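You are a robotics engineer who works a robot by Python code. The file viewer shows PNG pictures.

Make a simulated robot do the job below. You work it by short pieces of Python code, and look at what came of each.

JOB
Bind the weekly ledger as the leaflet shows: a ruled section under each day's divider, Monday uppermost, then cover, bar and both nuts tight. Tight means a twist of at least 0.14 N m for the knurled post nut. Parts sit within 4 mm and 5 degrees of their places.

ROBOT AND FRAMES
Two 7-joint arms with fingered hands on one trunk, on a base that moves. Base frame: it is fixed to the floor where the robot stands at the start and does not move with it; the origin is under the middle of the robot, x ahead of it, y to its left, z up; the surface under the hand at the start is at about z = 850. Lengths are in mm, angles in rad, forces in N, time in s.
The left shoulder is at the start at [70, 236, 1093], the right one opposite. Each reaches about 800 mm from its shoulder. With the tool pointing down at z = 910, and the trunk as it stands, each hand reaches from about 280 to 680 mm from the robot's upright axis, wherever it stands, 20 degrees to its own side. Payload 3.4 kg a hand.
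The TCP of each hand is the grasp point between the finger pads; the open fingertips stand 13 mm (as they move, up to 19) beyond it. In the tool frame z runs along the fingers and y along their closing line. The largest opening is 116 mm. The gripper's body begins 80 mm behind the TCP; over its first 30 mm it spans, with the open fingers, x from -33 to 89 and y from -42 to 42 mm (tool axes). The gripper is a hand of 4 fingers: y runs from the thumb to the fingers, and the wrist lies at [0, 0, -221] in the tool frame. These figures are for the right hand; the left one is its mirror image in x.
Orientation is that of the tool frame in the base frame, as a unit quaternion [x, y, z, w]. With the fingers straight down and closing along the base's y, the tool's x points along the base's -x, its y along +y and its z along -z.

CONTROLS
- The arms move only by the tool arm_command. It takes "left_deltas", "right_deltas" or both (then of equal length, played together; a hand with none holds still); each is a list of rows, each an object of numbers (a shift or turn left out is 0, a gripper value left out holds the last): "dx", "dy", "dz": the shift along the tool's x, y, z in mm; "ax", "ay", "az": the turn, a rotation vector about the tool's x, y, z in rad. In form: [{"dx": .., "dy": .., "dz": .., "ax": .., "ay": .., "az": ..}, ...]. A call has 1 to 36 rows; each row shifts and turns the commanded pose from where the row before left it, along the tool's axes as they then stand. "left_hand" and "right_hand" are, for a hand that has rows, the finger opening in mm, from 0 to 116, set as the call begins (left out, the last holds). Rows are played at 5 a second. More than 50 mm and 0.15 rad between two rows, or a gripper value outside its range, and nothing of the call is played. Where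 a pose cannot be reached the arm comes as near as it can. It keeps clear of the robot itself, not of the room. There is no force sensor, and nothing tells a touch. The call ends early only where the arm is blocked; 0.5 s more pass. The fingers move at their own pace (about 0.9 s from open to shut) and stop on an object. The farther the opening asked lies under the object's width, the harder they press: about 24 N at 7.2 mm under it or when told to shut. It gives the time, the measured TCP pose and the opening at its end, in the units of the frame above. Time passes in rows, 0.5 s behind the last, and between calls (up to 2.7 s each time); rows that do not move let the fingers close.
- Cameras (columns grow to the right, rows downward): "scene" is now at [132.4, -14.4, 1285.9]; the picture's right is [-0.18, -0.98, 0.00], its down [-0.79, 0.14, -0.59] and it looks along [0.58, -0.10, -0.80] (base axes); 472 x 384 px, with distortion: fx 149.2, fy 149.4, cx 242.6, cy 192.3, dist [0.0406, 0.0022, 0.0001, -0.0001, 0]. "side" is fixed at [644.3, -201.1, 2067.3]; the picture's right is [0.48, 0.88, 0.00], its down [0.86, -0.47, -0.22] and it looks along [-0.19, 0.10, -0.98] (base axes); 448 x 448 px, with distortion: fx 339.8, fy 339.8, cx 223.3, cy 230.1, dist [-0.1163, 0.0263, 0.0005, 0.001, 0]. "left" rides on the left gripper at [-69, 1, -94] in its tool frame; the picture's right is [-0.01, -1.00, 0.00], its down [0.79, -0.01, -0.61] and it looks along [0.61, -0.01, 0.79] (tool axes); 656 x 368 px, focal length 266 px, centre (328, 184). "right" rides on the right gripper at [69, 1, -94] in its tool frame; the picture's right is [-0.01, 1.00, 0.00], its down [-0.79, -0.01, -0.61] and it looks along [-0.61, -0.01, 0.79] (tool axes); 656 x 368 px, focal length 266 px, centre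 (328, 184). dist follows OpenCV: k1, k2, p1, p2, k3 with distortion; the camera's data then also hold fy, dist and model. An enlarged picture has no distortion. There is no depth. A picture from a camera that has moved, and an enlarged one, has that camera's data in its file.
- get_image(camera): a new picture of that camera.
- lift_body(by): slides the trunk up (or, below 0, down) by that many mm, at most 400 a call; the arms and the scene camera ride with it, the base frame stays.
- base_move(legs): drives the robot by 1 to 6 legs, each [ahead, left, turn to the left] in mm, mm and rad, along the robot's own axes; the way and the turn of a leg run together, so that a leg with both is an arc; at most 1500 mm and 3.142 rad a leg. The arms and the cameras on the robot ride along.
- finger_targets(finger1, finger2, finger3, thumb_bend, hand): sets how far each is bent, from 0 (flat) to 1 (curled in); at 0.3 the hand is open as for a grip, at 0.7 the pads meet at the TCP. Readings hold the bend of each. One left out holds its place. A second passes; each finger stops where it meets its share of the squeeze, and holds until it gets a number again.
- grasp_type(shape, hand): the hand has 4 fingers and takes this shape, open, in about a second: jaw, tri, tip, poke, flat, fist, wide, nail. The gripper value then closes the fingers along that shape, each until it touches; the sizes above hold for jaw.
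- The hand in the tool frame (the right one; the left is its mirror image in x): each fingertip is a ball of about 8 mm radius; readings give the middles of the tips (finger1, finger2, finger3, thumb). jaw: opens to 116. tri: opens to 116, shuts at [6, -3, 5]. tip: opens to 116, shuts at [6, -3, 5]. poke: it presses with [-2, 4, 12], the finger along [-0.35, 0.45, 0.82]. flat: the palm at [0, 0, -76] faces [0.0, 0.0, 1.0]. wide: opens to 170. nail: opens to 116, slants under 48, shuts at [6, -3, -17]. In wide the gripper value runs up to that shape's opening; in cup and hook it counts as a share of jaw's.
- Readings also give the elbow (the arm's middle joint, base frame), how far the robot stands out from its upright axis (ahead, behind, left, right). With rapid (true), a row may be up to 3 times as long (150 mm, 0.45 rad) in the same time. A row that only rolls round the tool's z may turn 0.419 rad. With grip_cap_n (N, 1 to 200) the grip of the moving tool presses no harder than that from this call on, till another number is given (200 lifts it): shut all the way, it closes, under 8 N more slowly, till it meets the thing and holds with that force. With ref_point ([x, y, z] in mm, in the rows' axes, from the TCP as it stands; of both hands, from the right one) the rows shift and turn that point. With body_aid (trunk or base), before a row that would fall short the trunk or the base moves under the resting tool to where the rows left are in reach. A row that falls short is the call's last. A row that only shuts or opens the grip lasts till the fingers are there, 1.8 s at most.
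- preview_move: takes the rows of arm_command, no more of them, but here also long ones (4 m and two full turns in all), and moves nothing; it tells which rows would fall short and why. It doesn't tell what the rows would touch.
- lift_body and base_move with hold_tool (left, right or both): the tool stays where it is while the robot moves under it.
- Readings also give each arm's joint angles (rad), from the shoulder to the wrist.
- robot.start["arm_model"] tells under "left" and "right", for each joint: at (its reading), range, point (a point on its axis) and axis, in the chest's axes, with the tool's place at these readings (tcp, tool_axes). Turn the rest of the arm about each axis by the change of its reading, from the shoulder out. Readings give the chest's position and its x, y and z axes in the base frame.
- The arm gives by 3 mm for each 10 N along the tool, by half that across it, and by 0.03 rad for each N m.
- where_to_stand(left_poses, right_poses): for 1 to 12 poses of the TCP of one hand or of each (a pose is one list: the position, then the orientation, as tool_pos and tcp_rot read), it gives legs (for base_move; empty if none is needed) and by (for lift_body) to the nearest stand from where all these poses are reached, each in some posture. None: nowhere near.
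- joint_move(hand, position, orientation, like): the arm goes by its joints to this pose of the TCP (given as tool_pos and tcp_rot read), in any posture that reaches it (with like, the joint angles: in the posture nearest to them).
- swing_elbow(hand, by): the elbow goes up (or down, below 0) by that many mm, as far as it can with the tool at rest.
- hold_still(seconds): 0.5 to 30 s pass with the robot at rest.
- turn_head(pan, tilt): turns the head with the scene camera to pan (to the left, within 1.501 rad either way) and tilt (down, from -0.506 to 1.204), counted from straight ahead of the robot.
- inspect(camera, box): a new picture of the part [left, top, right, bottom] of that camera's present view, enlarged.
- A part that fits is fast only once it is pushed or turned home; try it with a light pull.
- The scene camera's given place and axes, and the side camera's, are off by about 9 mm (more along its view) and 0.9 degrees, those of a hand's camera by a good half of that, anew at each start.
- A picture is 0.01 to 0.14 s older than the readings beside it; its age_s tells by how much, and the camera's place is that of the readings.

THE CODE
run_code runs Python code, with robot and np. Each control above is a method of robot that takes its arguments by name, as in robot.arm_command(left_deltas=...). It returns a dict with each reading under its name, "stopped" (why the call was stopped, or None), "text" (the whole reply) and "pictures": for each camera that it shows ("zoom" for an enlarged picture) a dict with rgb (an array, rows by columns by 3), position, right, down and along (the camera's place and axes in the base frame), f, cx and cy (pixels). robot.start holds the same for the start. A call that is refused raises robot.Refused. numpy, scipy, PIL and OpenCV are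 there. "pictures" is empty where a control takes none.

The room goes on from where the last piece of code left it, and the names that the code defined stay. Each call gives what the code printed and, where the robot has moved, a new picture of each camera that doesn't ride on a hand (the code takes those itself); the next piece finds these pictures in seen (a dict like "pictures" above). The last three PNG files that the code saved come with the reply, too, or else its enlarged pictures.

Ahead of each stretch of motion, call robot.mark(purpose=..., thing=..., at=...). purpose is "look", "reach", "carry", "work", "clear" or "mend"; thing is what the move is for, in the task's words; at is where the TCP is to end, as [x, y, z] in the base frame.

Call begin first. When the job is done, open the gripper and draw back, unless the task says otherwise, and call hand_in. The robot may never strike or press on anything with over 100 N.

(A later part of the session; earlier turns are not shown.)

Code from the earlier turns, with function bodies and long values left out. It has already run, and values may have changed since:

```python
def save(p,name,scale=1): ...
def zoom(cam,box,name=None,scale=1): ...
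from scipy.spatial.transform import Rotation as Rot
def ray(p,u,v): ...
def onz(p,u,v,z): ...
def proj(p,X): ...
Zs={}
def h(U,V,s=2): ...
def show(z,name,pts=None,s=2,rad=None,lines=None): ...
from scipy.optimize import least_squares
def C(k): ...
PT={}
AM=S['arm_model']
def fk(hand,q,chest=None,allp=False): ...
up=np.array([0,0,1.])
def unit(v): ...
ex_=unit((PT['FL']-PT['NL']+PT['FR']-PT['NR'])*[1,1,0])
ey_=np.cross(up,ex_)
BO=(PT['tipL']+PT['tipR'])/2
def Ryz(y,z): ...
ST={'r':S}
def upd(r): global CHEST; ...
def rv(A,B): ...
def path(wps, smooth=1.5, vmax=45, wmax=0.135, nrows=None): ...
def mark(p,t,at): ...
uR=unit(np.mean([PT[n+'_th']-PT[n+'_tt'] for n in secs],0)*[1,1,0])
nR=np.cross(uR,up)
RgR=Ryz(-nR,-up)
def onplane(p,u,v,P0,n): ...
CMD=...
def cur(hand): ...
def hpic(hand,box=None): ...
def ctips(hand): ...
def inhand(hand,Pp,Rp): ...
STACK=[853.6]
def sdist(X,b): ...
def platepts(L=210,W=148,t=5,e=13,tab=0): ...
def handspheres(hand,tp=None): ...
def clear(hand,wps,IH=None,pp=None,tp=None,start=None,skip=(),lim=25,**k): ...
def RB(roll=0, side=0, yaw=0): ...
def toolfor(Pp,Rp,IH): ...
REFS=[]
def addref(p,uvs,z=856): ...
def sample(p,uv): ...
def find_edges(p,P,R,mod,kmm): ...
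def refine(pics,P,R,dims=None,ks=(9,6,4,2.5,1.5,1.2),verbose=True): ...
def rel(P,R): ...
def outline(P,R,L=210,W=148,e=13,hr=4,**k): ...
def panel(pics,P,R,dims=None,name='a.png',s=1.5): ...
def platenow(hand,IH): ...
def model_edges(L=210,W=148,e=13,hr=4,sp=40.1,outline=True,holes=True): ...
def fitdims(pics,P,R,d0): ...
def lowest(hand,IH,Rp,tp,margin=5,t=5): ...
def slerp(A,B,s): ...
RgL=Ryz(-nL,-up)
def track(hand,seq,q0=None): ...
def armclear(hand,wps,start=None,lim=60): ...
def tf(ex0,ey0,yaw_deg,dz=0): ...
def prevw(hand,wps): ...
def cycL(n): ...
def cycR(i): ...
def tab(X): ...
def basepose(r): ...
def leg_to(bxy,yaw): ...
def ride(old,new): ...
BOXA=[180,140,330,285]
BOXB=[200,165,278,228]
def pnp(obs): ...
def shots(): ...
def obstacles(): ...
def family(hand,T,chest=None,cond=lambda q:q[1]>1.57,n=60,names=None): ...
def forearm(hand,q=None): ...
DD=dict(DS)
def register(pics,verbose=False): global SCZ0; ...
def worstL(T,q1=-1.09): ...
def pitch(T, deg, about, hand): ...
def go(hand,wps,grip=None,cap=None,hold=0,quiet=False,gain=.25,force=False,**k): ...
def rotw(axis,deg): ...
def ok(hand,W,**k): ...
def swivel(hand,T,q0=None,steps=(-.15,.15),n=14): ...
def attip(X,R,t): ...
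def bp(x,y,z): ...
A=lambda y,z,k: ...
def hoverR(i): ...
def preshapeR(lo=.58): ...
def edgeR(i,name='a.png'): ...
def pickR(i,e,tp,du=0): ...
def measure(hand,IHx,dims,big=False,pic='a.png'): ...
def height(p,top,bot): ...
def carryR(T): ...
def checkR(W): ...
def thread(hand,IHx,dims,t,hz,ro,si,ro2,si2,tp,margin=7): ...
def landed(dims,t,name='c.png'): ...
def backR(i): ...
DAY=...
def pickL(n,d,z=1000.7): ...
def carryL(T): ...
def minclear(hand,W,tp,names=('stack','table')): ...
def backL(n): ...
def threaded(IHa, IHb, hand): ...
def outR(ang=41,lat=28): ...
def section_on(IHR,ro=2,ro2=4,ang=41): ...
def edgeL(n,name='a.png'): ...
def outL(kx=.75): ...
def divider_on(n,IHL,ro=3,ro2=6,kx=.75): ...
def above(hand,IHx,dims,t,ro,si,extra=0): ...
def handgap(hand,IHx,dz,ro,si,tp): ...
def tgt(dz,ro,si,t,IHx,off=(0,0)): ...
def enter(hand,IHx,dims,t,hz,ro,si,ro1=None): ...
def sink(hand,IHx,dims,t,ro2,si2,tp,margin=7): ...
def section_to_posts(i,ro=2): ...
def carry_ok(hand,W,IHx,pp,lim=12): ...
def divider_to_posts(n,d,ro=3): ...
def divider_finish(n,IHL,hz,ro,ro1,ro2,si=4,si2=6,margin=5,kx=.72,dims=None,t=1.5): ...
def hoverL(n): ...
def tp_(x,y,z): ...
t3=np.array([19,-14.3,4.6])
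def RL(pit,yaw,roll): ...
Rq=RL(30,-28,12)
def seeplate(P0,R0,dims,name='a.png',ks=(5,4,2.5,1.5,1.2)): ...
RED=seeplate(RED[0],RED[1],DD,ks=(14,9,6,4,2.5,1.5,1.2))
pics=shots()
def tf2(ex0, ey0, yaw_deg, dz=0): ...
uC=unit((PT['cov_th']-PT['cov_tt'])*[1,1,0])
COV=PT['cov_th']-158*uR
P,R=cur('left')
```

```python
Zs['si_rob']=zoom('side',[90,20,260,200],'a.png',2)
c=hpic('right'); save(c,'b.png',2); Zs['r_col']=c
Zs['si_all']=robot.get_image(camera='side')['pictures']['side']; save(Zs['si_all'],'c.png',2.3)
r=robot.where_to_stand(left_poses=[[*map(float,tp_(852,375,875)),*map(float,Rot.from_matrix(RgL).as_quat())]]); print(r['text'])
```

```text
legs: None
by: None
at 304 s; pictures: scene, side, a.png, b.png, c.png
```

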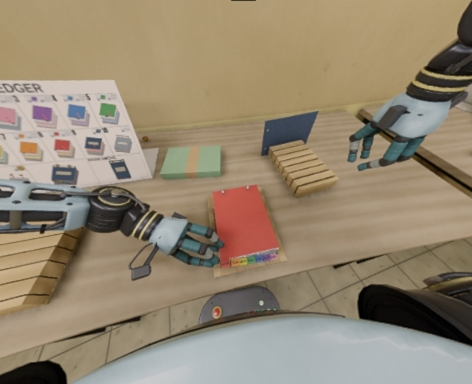

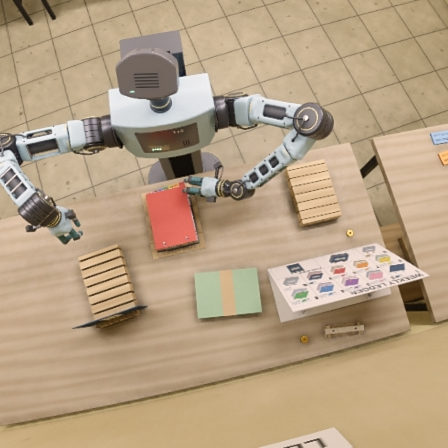

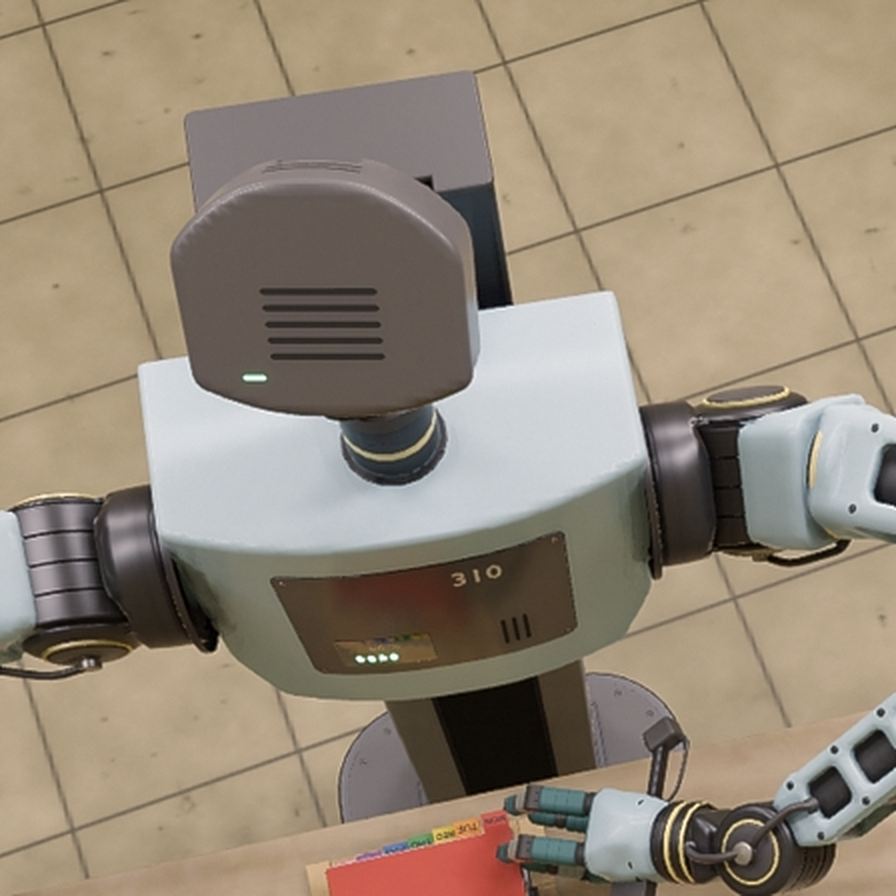

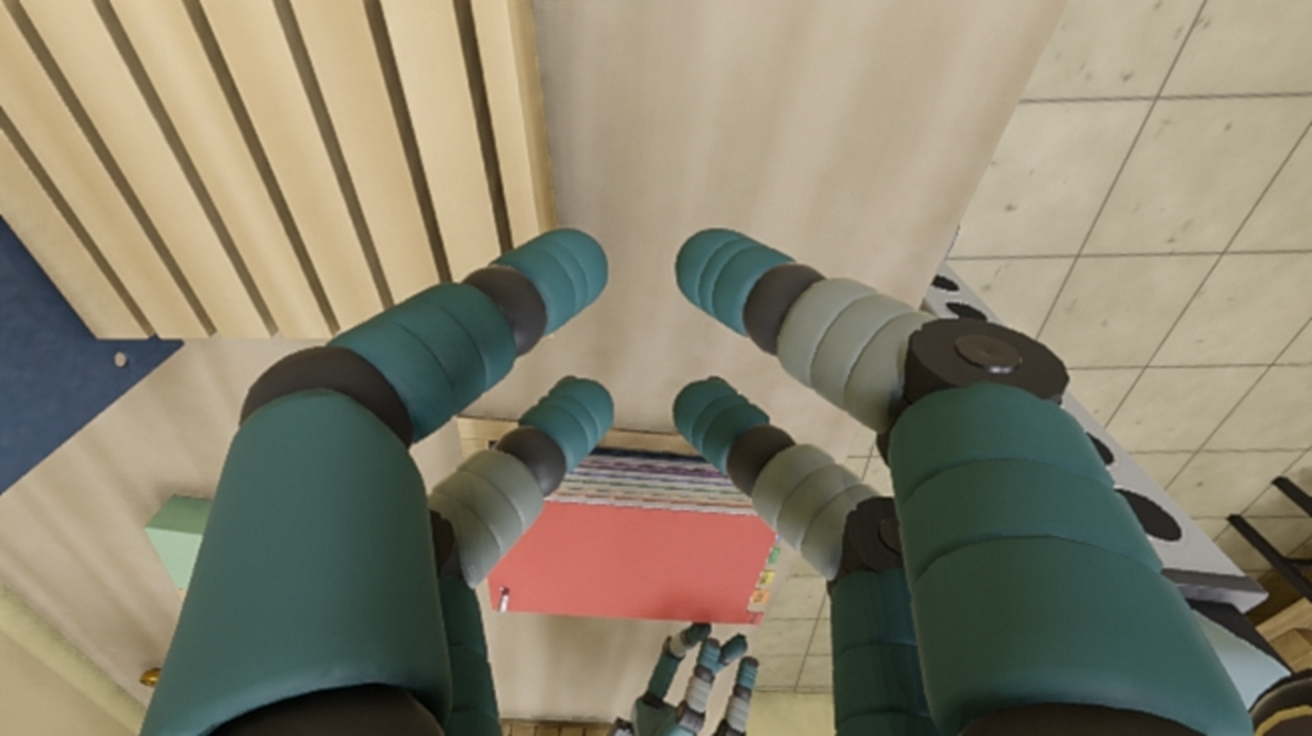

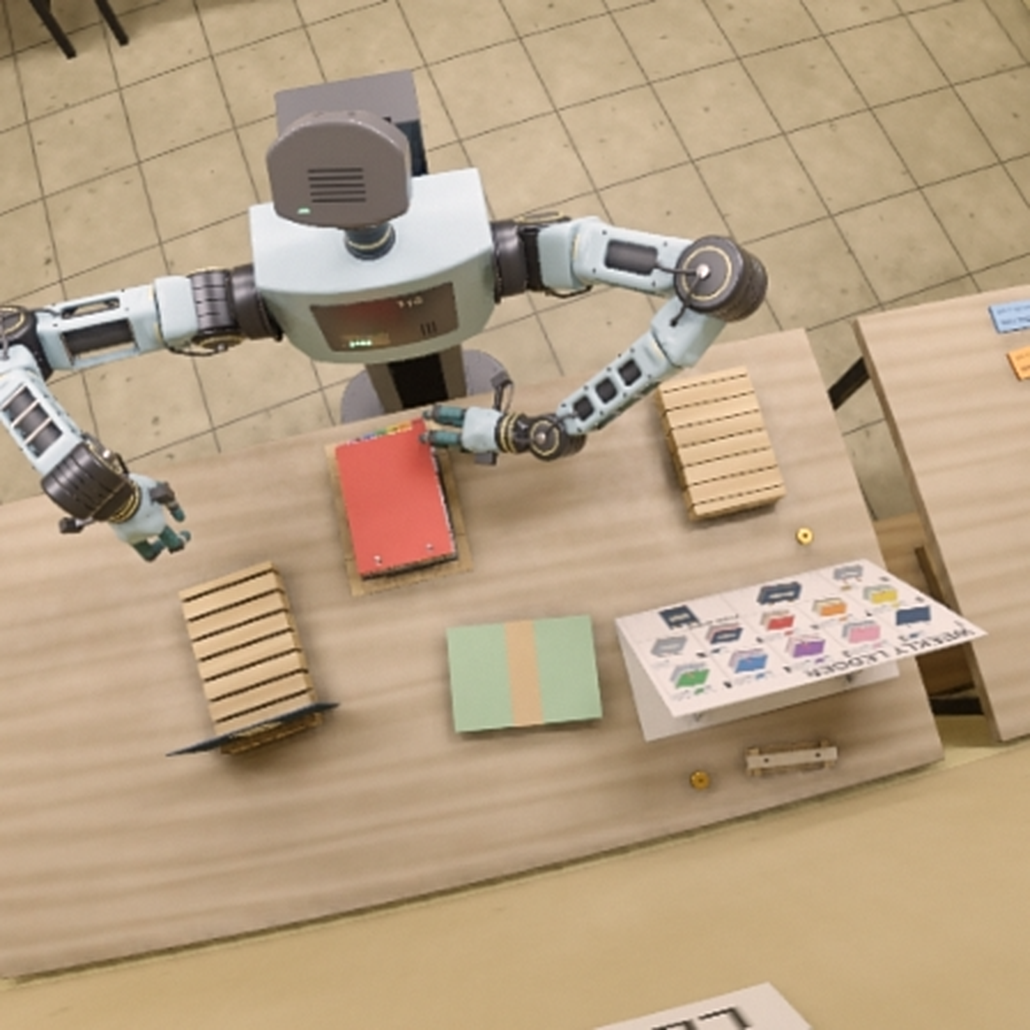

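```python
b0,R0=basepose(ST['r']); c=C('si_rob')
def rf(X): return (np.array(X)-b0)@R0
def line2(c,q):
    o,d=ray(c,*h(*q)); return rf(o),d@R0
def sym(qa,qb):
    (o,da),(_,db)=line2(c,qa),line2(c,qb)
    def f(x): return [np.cross(np.r_[da[:2],0],np.r_[[x[0],-x[1]]-o[:2],0])[2],np.cross(np.r_[db[:2],0],np.r_[[x[0],x[1]]-o[:2],0])[2]]
    s=least_squares(f,[-50,50]).x; return s,o[2]+da[2]*(s[0]-o[0])/da[0],o[2]+db[2]*(s[0]-o[0])/db[0]
print('top back',sym((185,115),(475,71)))
print('chest back',sym((139,366),(614,292)))
print('col',sym((385,702),(583,660)),sym((427,805),(597,768)))
for z in (1500,1550,1600): print(z,[rf(onz(c,*h(*q),z)) for q in [(185,115),(475,71),(493,180)]])
c=Zs['r_col']
for q in [(950,268),(1262,588),(925,300),(1165,570),(1245,610)]:
    print(q,[rf(onplane(c,*h(*q),b0+R0@[0,-w,0],R0[:,1])) for w in (70,85)])
c=Zs['l_1']
for q in [(228,368),(0,578),(262,480),(105,590),(270,520),(210,590)]:
    print(q,onplane(c,*h(*q),np.array([0,75,0.]),np.array([0,1.,0])))
```

```text
top back (array([-194.12,   96.99]), np.float64(1193.6967287008824), np.float64(1193.1087496031391))
chest back (array([-68.4 , 165.68]), np.float64(1121.2728603744335), np.float64(1118.8624054188099))
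col (array([-101.81,  109.69]), np.float64(489.76804143053687), np.float64(508.8557509752195)) (array([-77.11, 107.17]), np.float64(244.79921966821303), np.float64(267.97746008367426))
1500 [array([ 109.86,  -35.78, 1500.  ]), array([ 110.24,   90.48, 1500.  ]), array([ 166.38,   89.52, 1500.  ])]
1550 [array([ 159.48,  -25.78, 1550.  ]), array([ 159.83,   89.43, 1550.  ]), array([ 211.06,   88.55, 1550.  ])]
1600 [array([ 209.1 ,  -15.79, 1600.  ]), array([ 209.41,   88.37, 1600.  ]), array([ 255.73,   87.57, 1600.  ])]
(950, 268) [array([-215.17,  -70.  ,  261.31]), array([-189.66,  -85.  ,  299.22])]
(1262, 588) [array([-222.26,  -70.  ,  873.77]), array([-196.44,  -85.  ,  884.94])]
(925, 300) [array([-106.29,  -70.  ,  406.14]), array([-85.53, -85.  , 437.73])]
(1165, 570) [array([-134.57,  -70.  ,  865.64]), array([-112.58,  -85.  ,  877.17])]
(1245, 610) [array([-182.04,  -70.  ,  897.33]), array([-157.98,  -85.  ,  907.47])]
(228, 368) [-231.11   75.    526.26]
(0, 578) [-239.14   75.    854.14]
(262, 480) [ 16.56  75.   792.56]
(105, 590) [-71.41  75.   892.23]
(270, 520) [ 64.57  75.   848.53]
(210, 590) [ 52.52  75.   911.35]
at 304 s; pictures: none, as the robot has not moved
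```

```python
from scipy.optimize import minimize
TYAW=np.arctan2(ex_[1],ex_[0])
def chest_at(e0,e1,yaw,dz): return (e0*ex_+e1*ey_+[0,0,1093.6+dz],Rot.from_euler('z',np.radians(yaw)+TYAW).as_matrix())
def colmax(yaw):
    a=np.radians(yaw); return max(x*np.cos(a)-y*np.sin(a) for x in (-70,-195) for y in (-110,110))
LF=obstacles()['leaflet']
def leafclear(hand,q,ch):
    P,R,pp=fk(hand,q,ch,allp=True)
    return min(sdist(np.linspace(pp[4],pp[5],25),LF).min()-36,sdist(pp[5][None],LF).min()-50,sdist(np.linspace(pp[5],P-80*R[:,2],6),LF).min()-47,sdist(pp[3][None],LF).min()-55)
def best(hand,X,q0,yaw0,fix=None,margin=.08):
    lo,hi=np.array(AM[hand]['range']).T; lo=lo+margin;hi=hi-margin; lo[3]=.45
    def un(x): return x[:7],chest_at(152-colmax(x[8]*50),x[7]*300,x[8]*50,x[9]*300)
    def eq(x):
        q,ch=un(x);P,R=fk(hand,q,ch); return np.r_[(P-X)/100,R[:2,2]]
    bnds=list(zip(lo,hi))+[(-1,1.2),(-1.9,1.9),(0.1,1.1)]
    s=minimize(lambda x:-leafclear(hand,*un(x))/50,np.r_[q0,(X@ey_)/300-(.3 if hand=='left' else -.3),yaw0/50,.6],constraints=[{'type':'eq','fun':eq}],bounds=bnds,method='SLSQP',options={'maxiter':80})
    x=s.x; q,ch=un(x)
    if np.abs(eq(x)).max()<.02: print(hand,'clear %.0f'%leafclear(hand,q,ch),'base',tab(ch[0]),'yaw %.0f'%(x[8]*50),q,'elbow',tab(fk(hand,q,ch,allp=True)[2][3]))
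    else: print(hand,'none')
for nm,X in [('bar',tp_(852,375,875)),('nut2',tp_(852,232,862))]:
    print(nm)
    best('left',X,[-1,2,0.6,.9,-.5,1,0],-55); best('left',X,[1.7,.8,-2.3,.9,-.5,1,0],-45)
    best('right',X,[-1,2,0.6,.9,-.5,1,0],55); best('right',X,[1.7,.8,-2.3,.9,-.5,1,0],45)
```

```text
bar
left clear 26 base [ 114.23  251.77 1220.82] yaw -49 [-1.07  2.25 -0.31  1.04 -0.12  0.85  0.  ] elbow [ 606.07  376.12 1276.54]
left clear 24 base [ 124.35  273.88 1322.84] yaw -45 [ 1.4   0.94 -2.49  0.71 -0.7   0.88  0.  ] elbow [ 607.36  423.43 1271.74]
right clear 20 base [  91.94  360.   1207.34] yaw 60 [-1.07  2.2  -0.22  0.96 -0.24  0.92  0.  ] elbow [ 599.96  318.3  1258.16]
right clear 19 base [ 105.41  360.   1297.36] yaw 53 [ 1.45  0.94 -2.49  0.68 -0.71  0.95  0.  ] elbow [ 606.8   287.34 1254.82]
nut2
left clear 16 base [ 114.23  108.73 1207.82] yaw -49 [-1.07  2.25 -0.31  1.04 -0.12  0.85  0.  ] elbow [ 606.07  233.08 1263.54]
left clear 14 base [ 124.34  130.75 1309.88] yaw -45 [ 1.4   0.94 -2.49  0.71 -0.7   0.88  0.  ] elbow [ 607.35  280.33 1258.75]
right clear 16 base [ 114.31  355.27 1207.52] yaw 49 [-1.07  2.25 -0.31  1.04 -0.12  0.85 -0.  ] elbow [ 605.98  230.87 1263.34]
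right clear 14 base [ 124.47  333.25 1309.71] yaw 45 [ 1.4   0.94 -2.49  0.71 -0.7   0.89 -0.  ] elbow [ 607.31  183.59 1258.59]
at 304 s; pictures: none, as the robot has not moved
```

```python
P,R=cur('left')
for st in [(20,-200,-55),(30,-240,-50),(20,-280,-50),(0,-200,-62),(0,-200,-68),(20,-170,-65)]:
    f=tf2(*st); hov=f((COV+[0,0,50],RgR)); g=f((COV-[0,0,8],RgR)); u=f((COV+[0,0,85],RgR))
    pre=(tp_(400,200,1090),hov[1])
    W=[(P+15*ey_+[0,0,20],R),(P+60*ex_+60*ey_+[0,0,120],slerp(R,hov[1],.4)),pre,hov,g,u,pre]
    q=track('left',path([CMD['left']]+W[:-1],nrows=25))[-1]
    print(st,rf(hov[0]),q,ok('left',W)[:130])
```

```text
(20, -200, -55) [ 541.58  373.58 1062.3 ] [-0.7   2.57  0.58  0.95 -0.78  1.69  1.14] every row is in reach
(30, -240, -50) [ 535.01  343.01 1062.3 ] [-0.66  2.57  0.61  1.07 -0.79  1.67  1.15] every row is in reach
(20, -280, -50) [ 510.79  376.38 1062.3 ] [-0.5   2.57  0.36  1.17 -0.66  1.6   1.05] every row is in reach
(0, -200, -62) [ 501.4   454.45 1062.3 ] [-0.51  2.52  0.22  1.02 -0.64  1.63  1.04] every row is in reach
(0, -200, -68) [ 451.15  504.38 1062.3 ] [-0.31  2.4   0.09  1.14 -0.73  1.63  1.08] every row is in reach
(20, -170, -65) [ 495.67  449.27 1062.3 ] [-0.47  2.51  0.21  1.07 -0.65  1.62  1.12] every row is in reach
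at 304 s; pictures: scene, side
```

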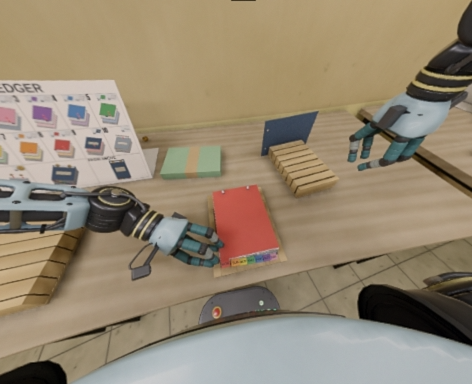

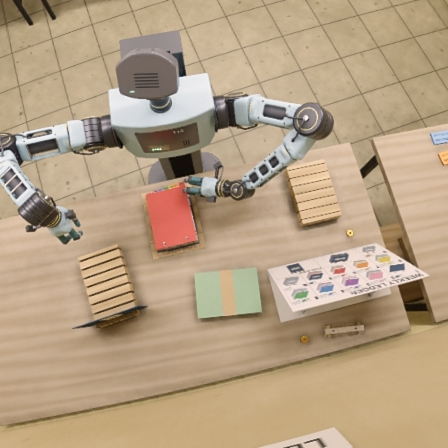

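```python
def drive(e0,e1,yaw):
    old=ST['r']; leg=leg_to(e0*ex_+e1*ey_,np.radians(yaw)+TYAW)
    r=upd(robot.base_move(legs=[leg])); print('leg',np.array(leg),'stopped',r['stopped'],'now',tab(basepose(r)[0]),np.degrees(r['robot x, y, heading'][2]-TYAW)); ride(old,r); return r
st=(10,-230,-57); f=tf2(*st); hov=f((COV+[0,0,50],RgR)); P,R=cur('left')
mark('clear',DAY['red'],P+15*ey_+[0,0,20])
pre=(tp_(400,200,1085),hov[1])
W=[(P+15*ey_+[0,0,8],R,.4),(P+50*ex_+55*ey_+[0,0,100],slerp(R,hov[1],.35)),pre]
clear('left',W,lim=30); armclear('left',W)
mark('reach','cover',COV-[0,0,7])
r=go('left',W,grip=14,gain=.4)
r=drive(*st)
W=[(COV+[0,0,55],RgR),(COV+[0,0,24],RgR,.5)]; clear('left',W); r=go('left',W,gain=.5)
c=hpic('left'); show(c,'a.png',ctips('left'),rad=8,s=2,lines=[[COV+s*1.5*nR+t*uR for t in (-58,75)] for s in (-1,1)])
```

```text
{('hand', 'stack'): (-3.9, 0)}
forearm {} end q [-0.01  2.57  0.24  1.89 -0.57  1.42  1.48] elbow [ 194.76  264.85 1327.13]
left t=306.6 P=[ 438.7   82.9 1084.7] open=12.9 q=[-0.1   2.36  0.44  1.89 -0.74  1.54  1.64] elbow=[ 223.3  298.9 1291.1] chest=[ -16.8  -64.5 1094.6] err=[-0.55 -1.12 -0.3 ] [-3.7   1.51 -6.09] mrad
leg [  93.84 -141.29   -0.95] stopped None now [   6.96 -231.18    0.  ] -56.97171000082442
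left reading - carried [-0.85 -4.01  0.92] [-2.86 -1.68  1.07]
right reading - carried [ 0.22 -1.07 -0.04] [-2.89 -3.68 -0.83]
{('hand', 'sec8'): (13.7, 59)}
left t=311.7 P=[ 494.7 -587.9 1035.9] open=12.9 q=[-0.57  2.37  0.44  1.25 -0.86  1.53  1.18] elbow=[ 403.9 -297.7 1248. ] chest=[ -53.2 -226.8 1093. ] err=[-1.64 -1.96 -0.4 ] [ 1.74  4.12 -3.01] mrad
at 312 s; pictures: scene, side, a.png
```

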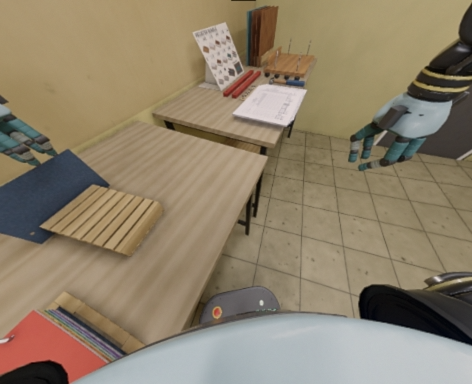

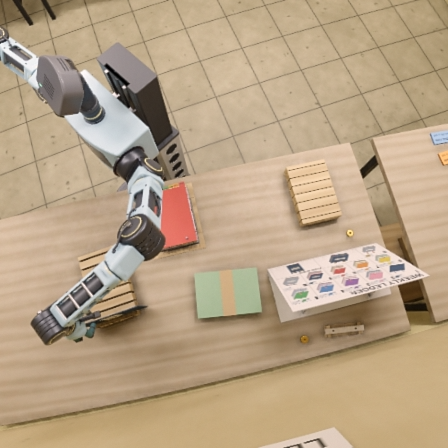

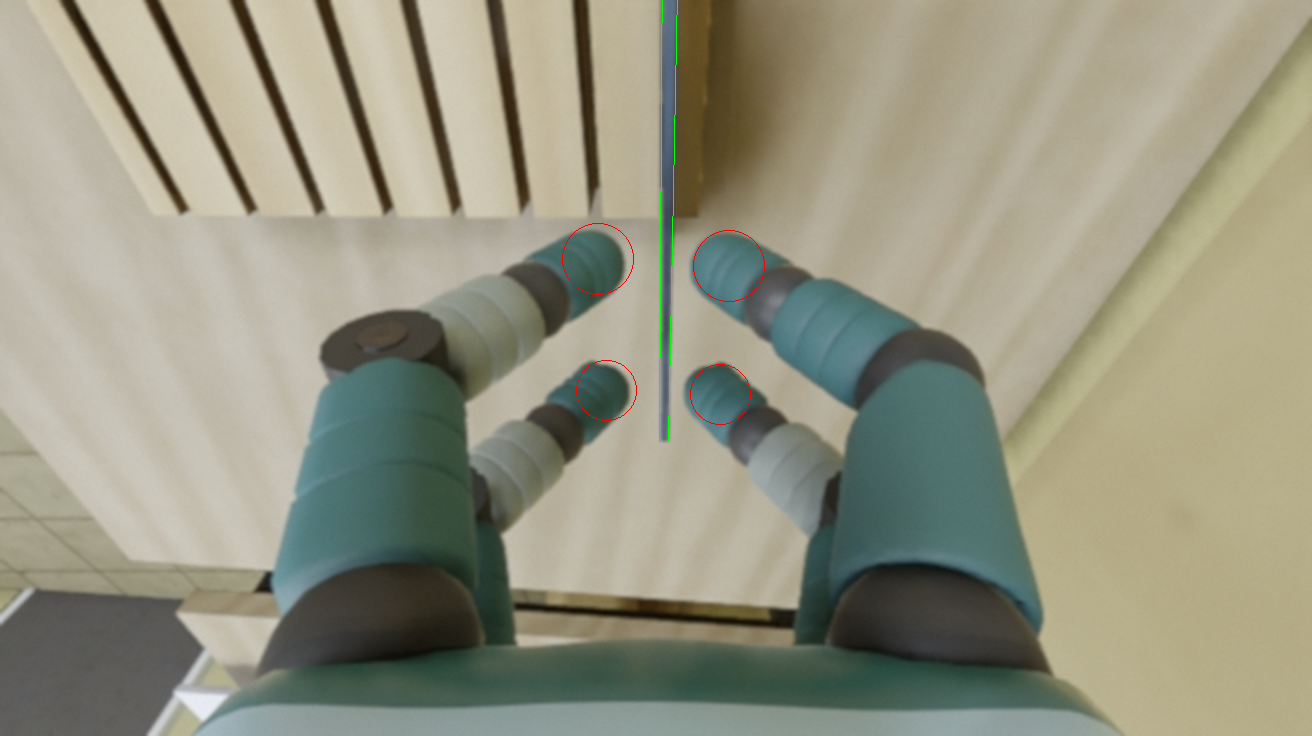

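```python
IHC0=(np.array([-142,-1.5,68.5]),np.array([[-1,0,0],[0,0,-1.],[0,-1,0]]))
Qd=Rot.from_rotvec([-np.radians(-5),0,0]).as_matrix()
# expected sag of about 5 degrees toward the lower fingers (+y of the tool)
g0=np.array([0,0,4.5]); Qd=Rot.from_rotvec([np.radians(-5),0,0]).as_matrix(); IHC0=(g0+Qd@(IHC0[0]-g0),Qd@IHC0[1]); print(IHC0)
PC=platepts(L=216,W=154,t=3,e=16)
DC=dict(L=216.7,W=154.5,e=16.2,hr=3.74,sp=40.09)
U=(COV+2.2*nR+[0,0,88],RgR)
for back in [(-45,-67,-2),(-45,-110,-2),(-45,-110,-10),(-60,-130,-10)]:
    f=tf2(*back); pre=(tp_(470,-380,1105),RgR)
    b1=back[0]*ex_+back[1]*ey_; R1=Rot.from_euler('z',np.radians(back[2])+TYAW).as_matrix(); b0,R0=basepose(ST['r'])
    prew=(R1@R0.T@(pre[0]-b0)+b1,R1@R0.T@pre[1])
    T=toolfor(BO+[0,0,24],RB(9,4),IHC0); T2=toolfor(BO+[0,0,-6],RB(12,4),IHC0); T3=pitch(T2,25,T2[0],'left'); T3=(T3[0]+35*ey_-20*ex_,T3[1])
    mid=(T[0]+(prew[0]-T[0])*np.array([.4,.4,0])+[0,0,120],slerp(prew[1],T[1],.6))
    W=[U,pre]+[f(w) for w in (mid,T,T2,T3)]
    qs=track('left',path([CMD['left']]+W[:-1],nrows=40)); print(back,tab(prew[0]),np.degrees(np.linalg.norm(rv(prew[1],T[1]))),qs[-1],prevw('left',W)[:170])
```

```text
(array([-142.  ,    4.08,   68.39]), array([[-1.  ,  0.  ,  0.  ],
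       [ 0.  , -0.09, -1.  ],
       [ 0.  , -1.  ,  0.09]]))
(-45, -67, -2) [ 342.61  226.65 1105.  ] 153.99206118800217 [-0.18  0.51 -0.18  2.3  -1.27  1.07 -0.93] left hand would fall short: row 3, 4, 5, 6 (row 3: joint 4 at its end (1 is at the shoulder); short by 60.0 mm and 0.541 rad; another posture of the arm reaches the last 
(-45, -110, -2) [ 342.61  183.65 1105.  ] 153.99206118800217 [-0.25  0.32  0.06  2.29 -1.29  1.36 -0.91] left hand would fall short: row 3, 4, 5, 6 (row 3: joint 4 at its end (1 is at the shoulder); short by 48.0 mm and 0.506 rad; another posture of the arm reaches the last 
(-45, -110, -10) [ 379.71  126.85 1105.  ] 148.5785146664791 [-0.38  0.09  0.32  2.38 -1.34  1.55 -0.9 ] left hand would fall short: row 3, 4, 5, 6 (row 3: joint 4 at its end (1 is at the shoulder); short by 44.0 mm and 0.506 rad; the last pose is in reach with the trunk mov
(-60, -130, -10) [ 364.71  106.85 1105.  ] 148.5785146664791 [-0.3   0.07  0.4   2.32 -1.32  1.64 -0.88] left hand would fall short: row 3, 4, 5, 6 (row 3: joint 4 at its end (1 is at the shoulder); short by 35.0 mm and 0.471 rad; another posture of the arm reaches the last
at 312 s; pictures: scene, side
```

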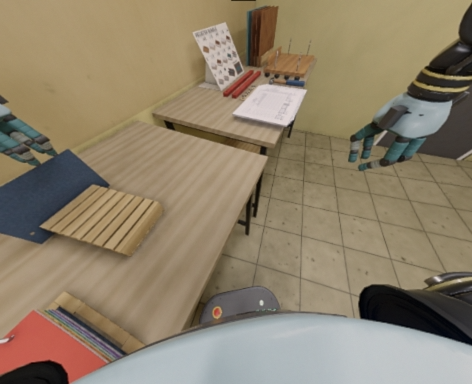

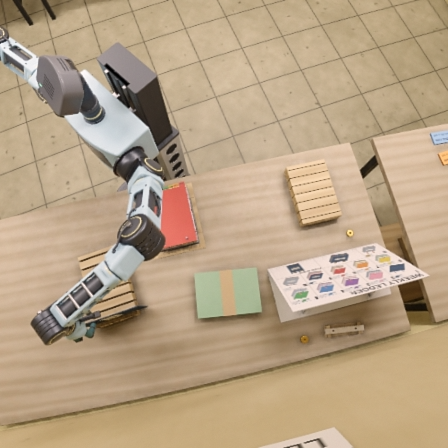

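```python
def coverway(prew,T):
    Rd=Ryz(ey_,-up)   # tool down, tool x toward the robot
    return [(tp_(400,140,1105),slerp(prew[1],Rd,.8)),(tp_(335,20,1060),slerp(Rd,T[1],.45)),(T[0]+[0,0,30]+8*ey_,slerp(Rd,T[1],.93)),(*T,.6)]
for back in [(-45,-67,-2),(-45,-110,-2),(-30,-110,-10),(-30,-150,-10)]:
    f=tf2(*back); pre=(tp_(500,-420,1108),rotw(up,-60)@RgR)
    b1=back[0]*ex_+back[1]*ey_; R1=Rot.from_euler('z',np.radians(back[2])+TYAW).as_matrix(); b0,R0=basepose(ST['r'])
    prew=(R1@R0.T@(pre[0]-b0)+b1,R1@R0.T@pre[1])
    T=toolfor(BO+[0,0,24],RB(9,4),IHC0); T2=toolfor(BO+[0,0,-6],RB(12,4),IHC0); T3=pitch(T2,25,T2[0],'left'); T3=(T3[0]+35*ey_-20*ex_,rotw(up,-8)@T3[1])
    W=[U,pre]+[f(w) for w in coverway(prew,T)+[T2,T3]]
    qs=track('left',path([CMD['left']]+W[:-1],nrows=40)); print(back,tab(prew[0]),qs[-1],prevw('left',W)[:170])
```

```text
(-45, -67, -2) [ 392.58  228.26 1108.  ] [-1.15  2.15  0.51  2.3   0.89  0.72 -2.66] every row is in reach
(-45, -110, -2) [ 392.58  185.26 1108.  ] [-1.15  1.89  0.53  2.29  0.49  0.72 -2.33] every row is in reach
(-30, -110, -10) [ 444.42  121.49 1108.  ] [-0.64  0.7   0.24  2.43 -0.95  1.01 -1.17] left hand would fall short: row 5, 6, 8 (row 5: joint 4 at its end (1 is at the shoulder); short by 38.0 mm and 0.244 rad; the last pose is in reach with the trunk moved 
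(-30, -150, -10) [ 444.42   81.49 1108.  ] [-0.62  0.45  0.42  2.39 -1.    1.32 -1.08] every row is in reach
at 312 s; pictures: scene, side
```

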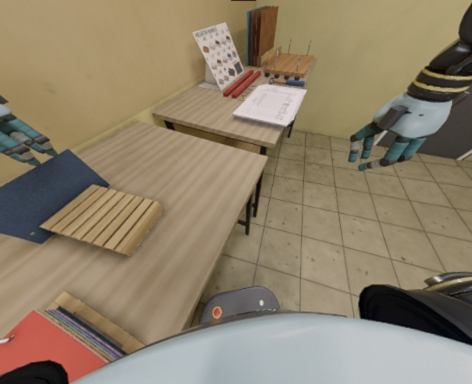

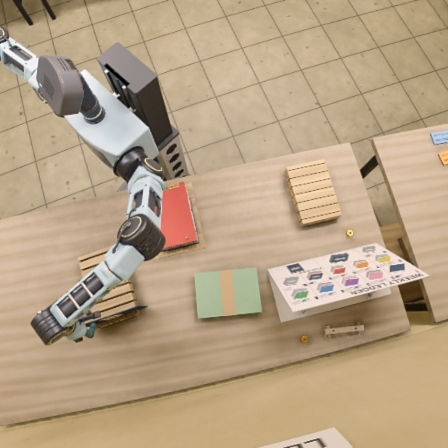

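```python
P,R=cur('left'); Pg=P+2.2*nR; Pg[2]=1003.8
go('left',[(Pg+[0,0,24],RgR,.25),(Pg,RgR,.3)],smooth=1)
c=hpic('left'); save(c,'a.png',1.3)
r=upd(robot.arm_command(left_deltas=[{'dx':0.}],left_hand=0.)); print(r['left_fingertips']); INR=set()
back=(-45,-95,-2)
mark('carry','cover',toolfor(BO+[0,0,-6],RB(12,4),IHC0)[0])
P,R=cur('left'); pre=(tp_(500,-420,1108),rotw(up,-60)@RgR)
W=[(P+[0,0,15],R,.4),(P+[0,0,75],R,.7),pre]
IHv=(np.array([-142,-1.5,68.5]),np.array([[-1,0,0],[0,0,-1.],[0,-1,0]]))
carry_ok('left',W,IHv,PC)
def sweep(pose_,pts,e0,e1,yaw):
    b0,R0=basepose(ST['r']); leg=leg_to(e0*ex_+e1*ey_,np.radians(yaw)+TYAW); B=obstacles(); B.pop('chest'); res={}
    X0=((pts@pose_[1].T+pose_[0])-b0)@R0
    for s in np.linspace(0.01,1,30):
        th=leg[2]*s; V=np.array([[np.sin(th),-(1-np.cos(th))],[1-np.cos(th),np.sin(th)]])/th; d=np.r_[V@(np.array(leg[:2])*s),0]
        X=(X0@Rot.from_euler('z',th).as_matrix().T+d)@R0.T+b0
        for b in B: res[b]=min(res.get(b,1e9),round(float(sdist(X,B[b]).min())))
    print({k:v for k,v in res.items() if v<120})
sweep(pre,PC@IHv[1].T+IHv[0],*back)
r=go('left',W,wmax=.12); print(r['left_fingertips'])
c=hpic('left'); save(c,'b.png',1.3)
```

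```text
left t=313.0 P=[ 497.2 -586.7 1001.9] open=12.9 q=[-0.61  2.32  0.44  1.31 -0.91  1.46  1.21] elbow=[ 416.4 -292.5 1238.7] chest=[ -53.9 -227.7 1094.4] err=[-0.49  0.56 -1.9 ] [ 1.74  4.12 -3.01] mrad
[[-18.9, 5.7, 3.5], [19.6, 6.0, 3.7], [19.6, -6.3, 4.1], [-18.7, -5.6, 4.1]]
{}
{'rackR': 56, 'rackL': 56, 'post-1': 85, 'post1': 75, 'stack': 74, 'table': 112, 'leaflet': 83}
left t=317.5 P=[ 366.9 -540.3 1106.3] open=0.0 q=[-0.31  2.28  0.66  1.67 -0.88  1.71  0.57] elbow=[ 403.6 -239.6 1268.6] chest=[ -54.1 -227.3 1094.2] err=[-0.45 -0.43 -1.7 ] [-0.87 -6.26  3.52] mrad
[[-18.9, 5.7, 3.5], [19.6, 6.0, 3.7], [19.6, -6.3, 4.1], [-18.7, -5.6, 4.1]]
at 318 s; pictures: scene, side, a.png, b.png
```

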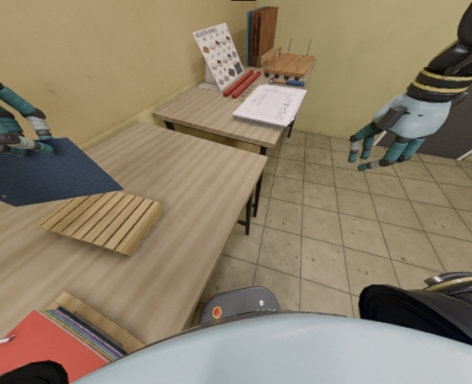

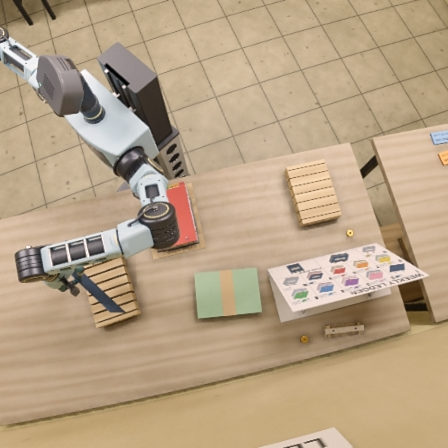

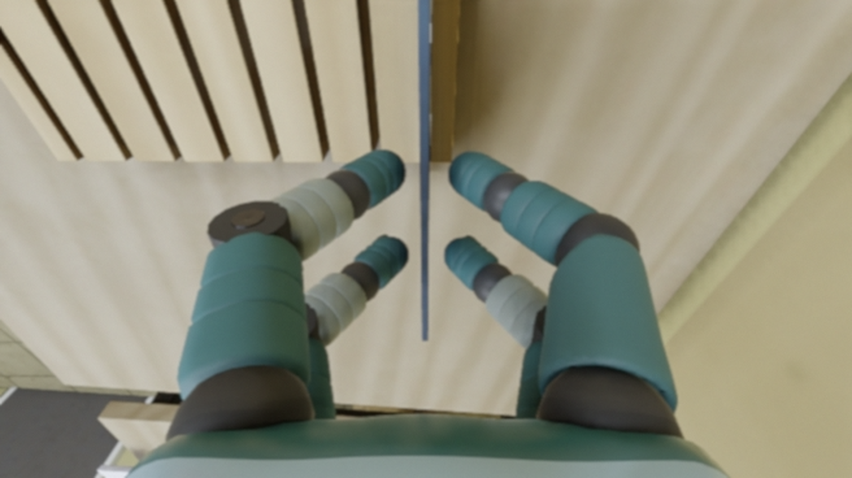

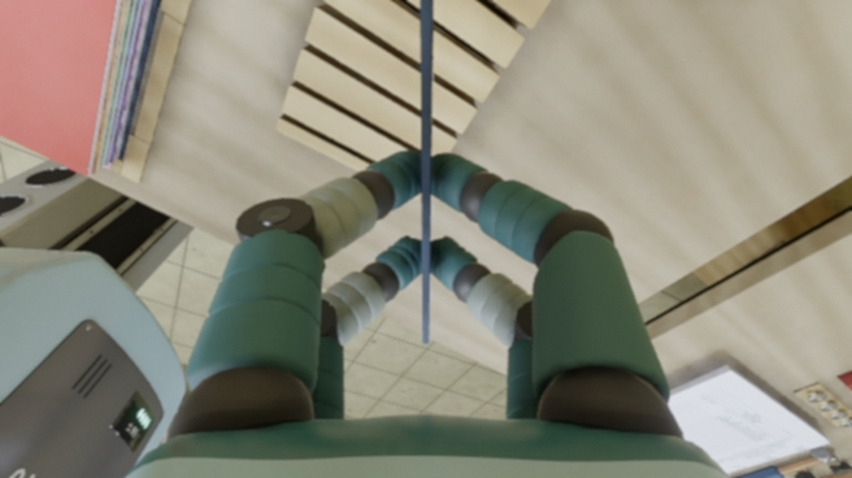

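```python
sweep(platenow('left',IHC0),PC,*back)
mark('carry','cover',BO+[0,0,30])
r=drive(*back)
print(r['text'])
Zs['sc_A']=zoom('scene',BOXA); Zs['sc_B']=zoom('scene',BOXB)
keys=['tipL','tipR','oFL','oFR','oNL','oNR']
show(C('sc_A'),'a.png',[PT[k] for k in keys],s=2)
show(C('sc_B'),'b.png',[PT[k] for k in keys],s=2)
print(Zs['sc_A']['position'],Zs['sc_A']['rgb'].shape,Zs['sc_B']['rgb'].shape)
for k in keys: print(k,(proj(C('sc_A'),PT[k])[0]+.5)*2-.5,(proj(C('sc_B'),PT[k])[0]+.5)*2-.5)
```

```text
{'rackR': 56, 'rackL': 57, 'post-1': 77, 'post1': 67, 'stack': 69, 'table': 112, 'leaflet': 91}
leg [-116.75   96.55    0.96] stopped None now [-41.58 -95.04   0.  ] -2.5407194633962265
left reading - carried [-1.32  1.58 -0.57] [ 1.32 -4.59 -9.56]
right reading - carried [0.34 0.26 0.48] [-0.44 -3.97 -4.08]
time_s: 320.5
left_tool_pos: [435.7, 82.0, 1107.0]
left_tcp_rot: [-0.616, 0.788, 0.001, 0.003]
left_opening: 0.0
left_shape: jaw
left_bend: [0.71, 0.71, 0.71, 0.72]
left_fingertips: [[-18.9, 5.7, 3.5], [19.6, 6.0, 3.7], [19.6, -6.3, 4.1], [-19.2, -6.6, 4.1]]
left_joint angles: [-0.314, 2.278, 0.663, 1.67, -0.881, 1.709, 0.571]
left_elbow: [212.6, 287.4, 1268.3]
right_tool_pos: [163.6, -522.7, 1040.3]
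right_tcp_rot: [-0.651, 0.759, 0.003, 0.002]
right_opening: 13.6
right_shape: fingers
right_bend: [0.7, 0.7, 0.61, 0.62]
right_fingertips: [[19.7, 8.7, 3.6], [-19.1, 7.8, 4.2], [-19.9, -20.8, 5.2], [18.1, -20.8, 5.1]]
right_joint angles: [-0.274, 1.777, 0.742, 2.046, -1.162, 1.873, 0.476]
right_elbow: [-117.2, -588.8, 1159.8]
trunk travel left (down, up): [-601.0, 339.0]
robot x, y, heading: [-65.8, -80.2, -0.319]
stands out: [477.0, 263.0, 508.0, 570.0]
chest position: [-62.8, -80.8, 1094.3]
chest axes: [[0.9499, -0.3127, -0.0026], [0.3127, 0.9499, 0.0007], [0.0022, -0.0015, 1.0]]
head pan, tilt: [-0.176, 0.932]
[  56.  -135.1 1286.7] (383, 472, 3) (383, 472, 3)
tipL [248.22 224.18] [153.64 209.78]
tipR [378.27 203.59] [448.52 163.11]
oFL [175.65 260.7 ] [-10.91 292.58]
oFR [450.71 215.83] [612.78 190.85]
oNL [194.09 656.15] [  30.91 1189.25]
oNR [566.47 573.47] [ 875.25 1001.76]
at 320 s; pictures: scene, side, a.png, b.png
```

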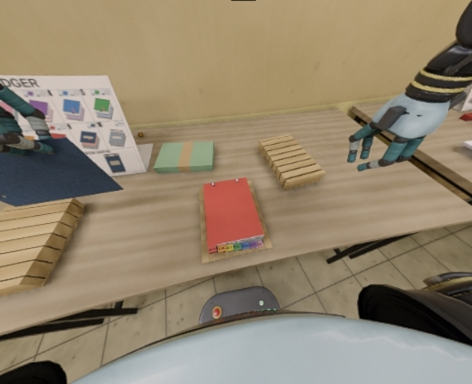

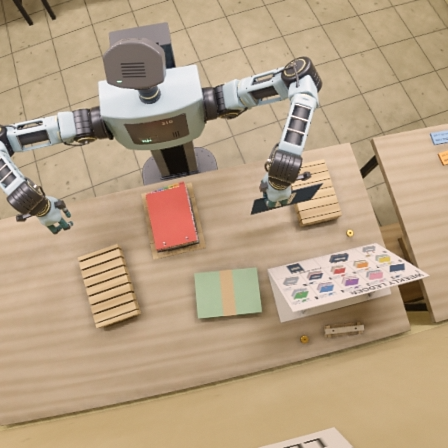

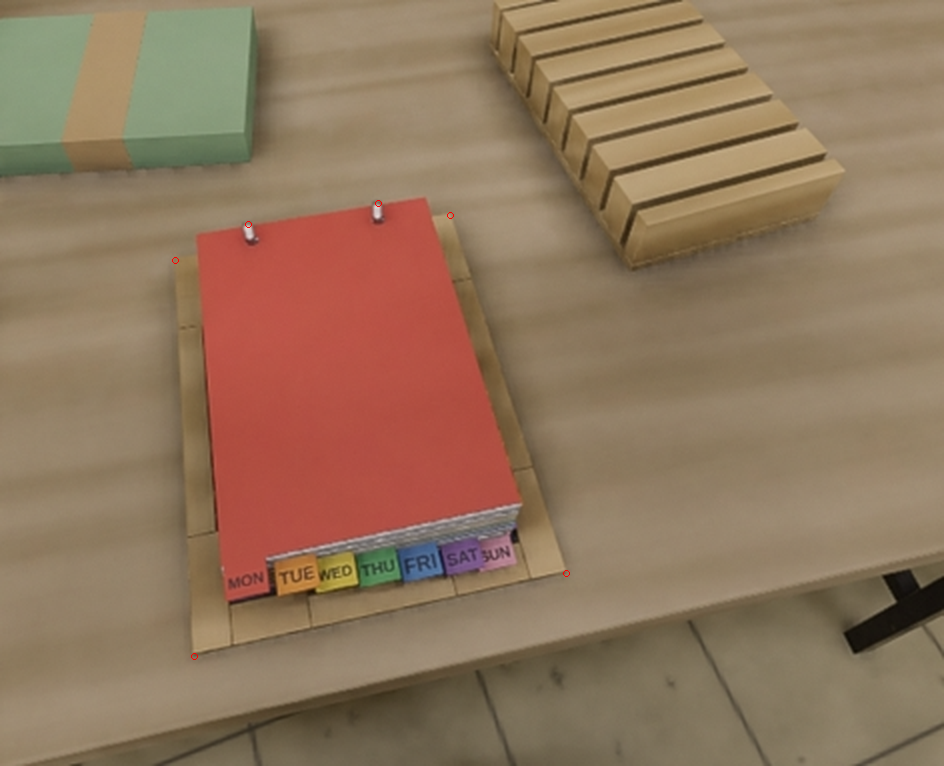

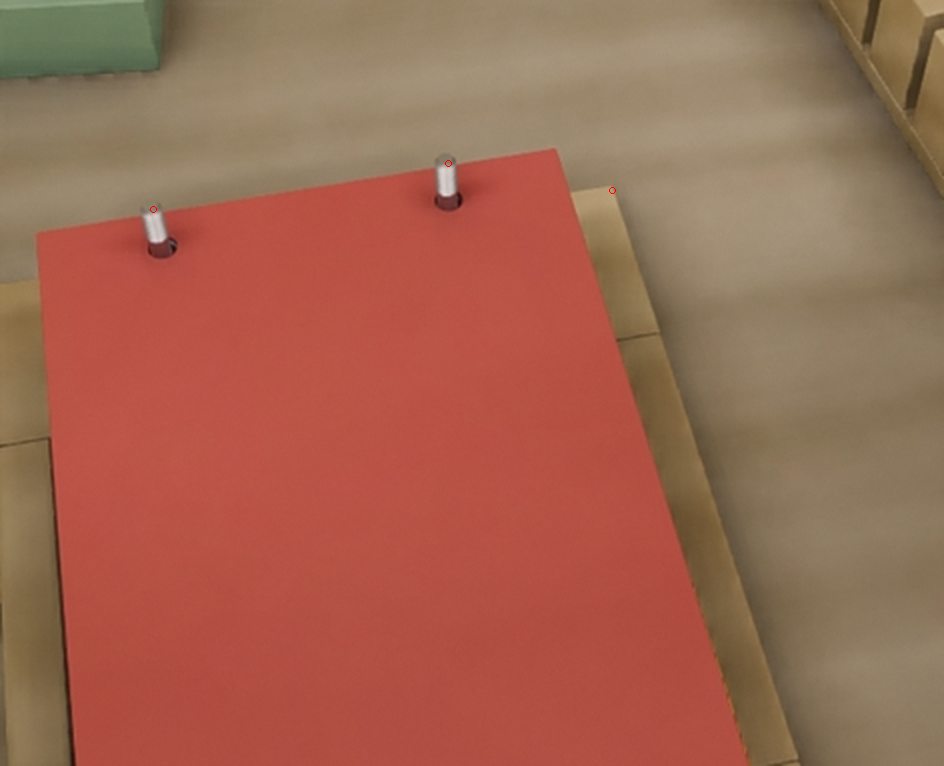

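```python
BOXB=[190,162,268,225]
Zs['sc_B']=zoom('scene',BOXB); Zs['sc_N']=zoom('scene',[195,215,280,284])
show(C('sc_B'),'a.png',None,s=3)
show(C('sc_N'),'b.png',None,s=2)
for k in keys: print(k,(proj(C('sc_B'),PT[k])[0]+.5)*3-.5,(proj(C('sc_N'),PT[k])[0]+.5)*2-.5)
print([ (r[0]['f'],np.array([tab(x) for x in r[1]]).round(0).tolist()) for r in REFS])
```

```text
tipL [410.59 369.17] [ 195.69 -358.31]
tipR [853.74 299.04] [ 466.75 -401.2 ]
oFL [163.3  493.61] [  44.44 -282.19]
oFR [1100.59  340.72] [ 617.73 -375.71]
oNL [ 226.15 1841.14] [ 82.88 542.03]
oNR [1495.04 1559.38] [859.   369.69]
[(399.0, [[456.0, -31.0, 856.0], [455.0, -225.0, 856.0], [199.0, -31.0, 856.0], [200.0, -224.0, 856.0], [397.0, -31.0, 856.0], [396.0, -225.0, 856.0], [259.0, -30.0, 856.0], [259.0, -224.0, 856.0], [199.0, -50.0, 856.0], [199.0, -90.0, 856.0], [200.0, -165.0, 856.0], [200.0, -206.0, 856.0], [456.0, -51.0, 856.0], [456.0, -167.0, 856.0], [455.0, -207.0, 856.0]]), (399.0, [[521.0, -89.0, 875.0], [549.0, -90.0, 875.0], [704.0, -110.0, 875.0], [718.0, -21.0, 875.0], [724.0, 23.0, 875.0], [567.0, 42.0, 875.0], [561.0, -2.0, 875.0], [532.0, -6.0, 875.0], [537.0, 36.0, 875.0], [372.0, -322.0, 875.0], [418.0, -506.0, 875.0], [412.0, -348.0, 875.0], [163.0, -322.0, 875.0]]), (904.7, [[455.0, -31.0, 856.0], [456.0, -225.0, 856.0], [538.0, -90.0, 856.0], [569.0, -91.0, 856.0], [455.0, -50.0, 856.0], [455.0, -166.0, 856.0], [456.0, -206.0, 856.0], [397.0, -31.0, 856.0], [396.0, -225.0, 856.0]])]
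at 320 s; pictures: a.png, b.png
```

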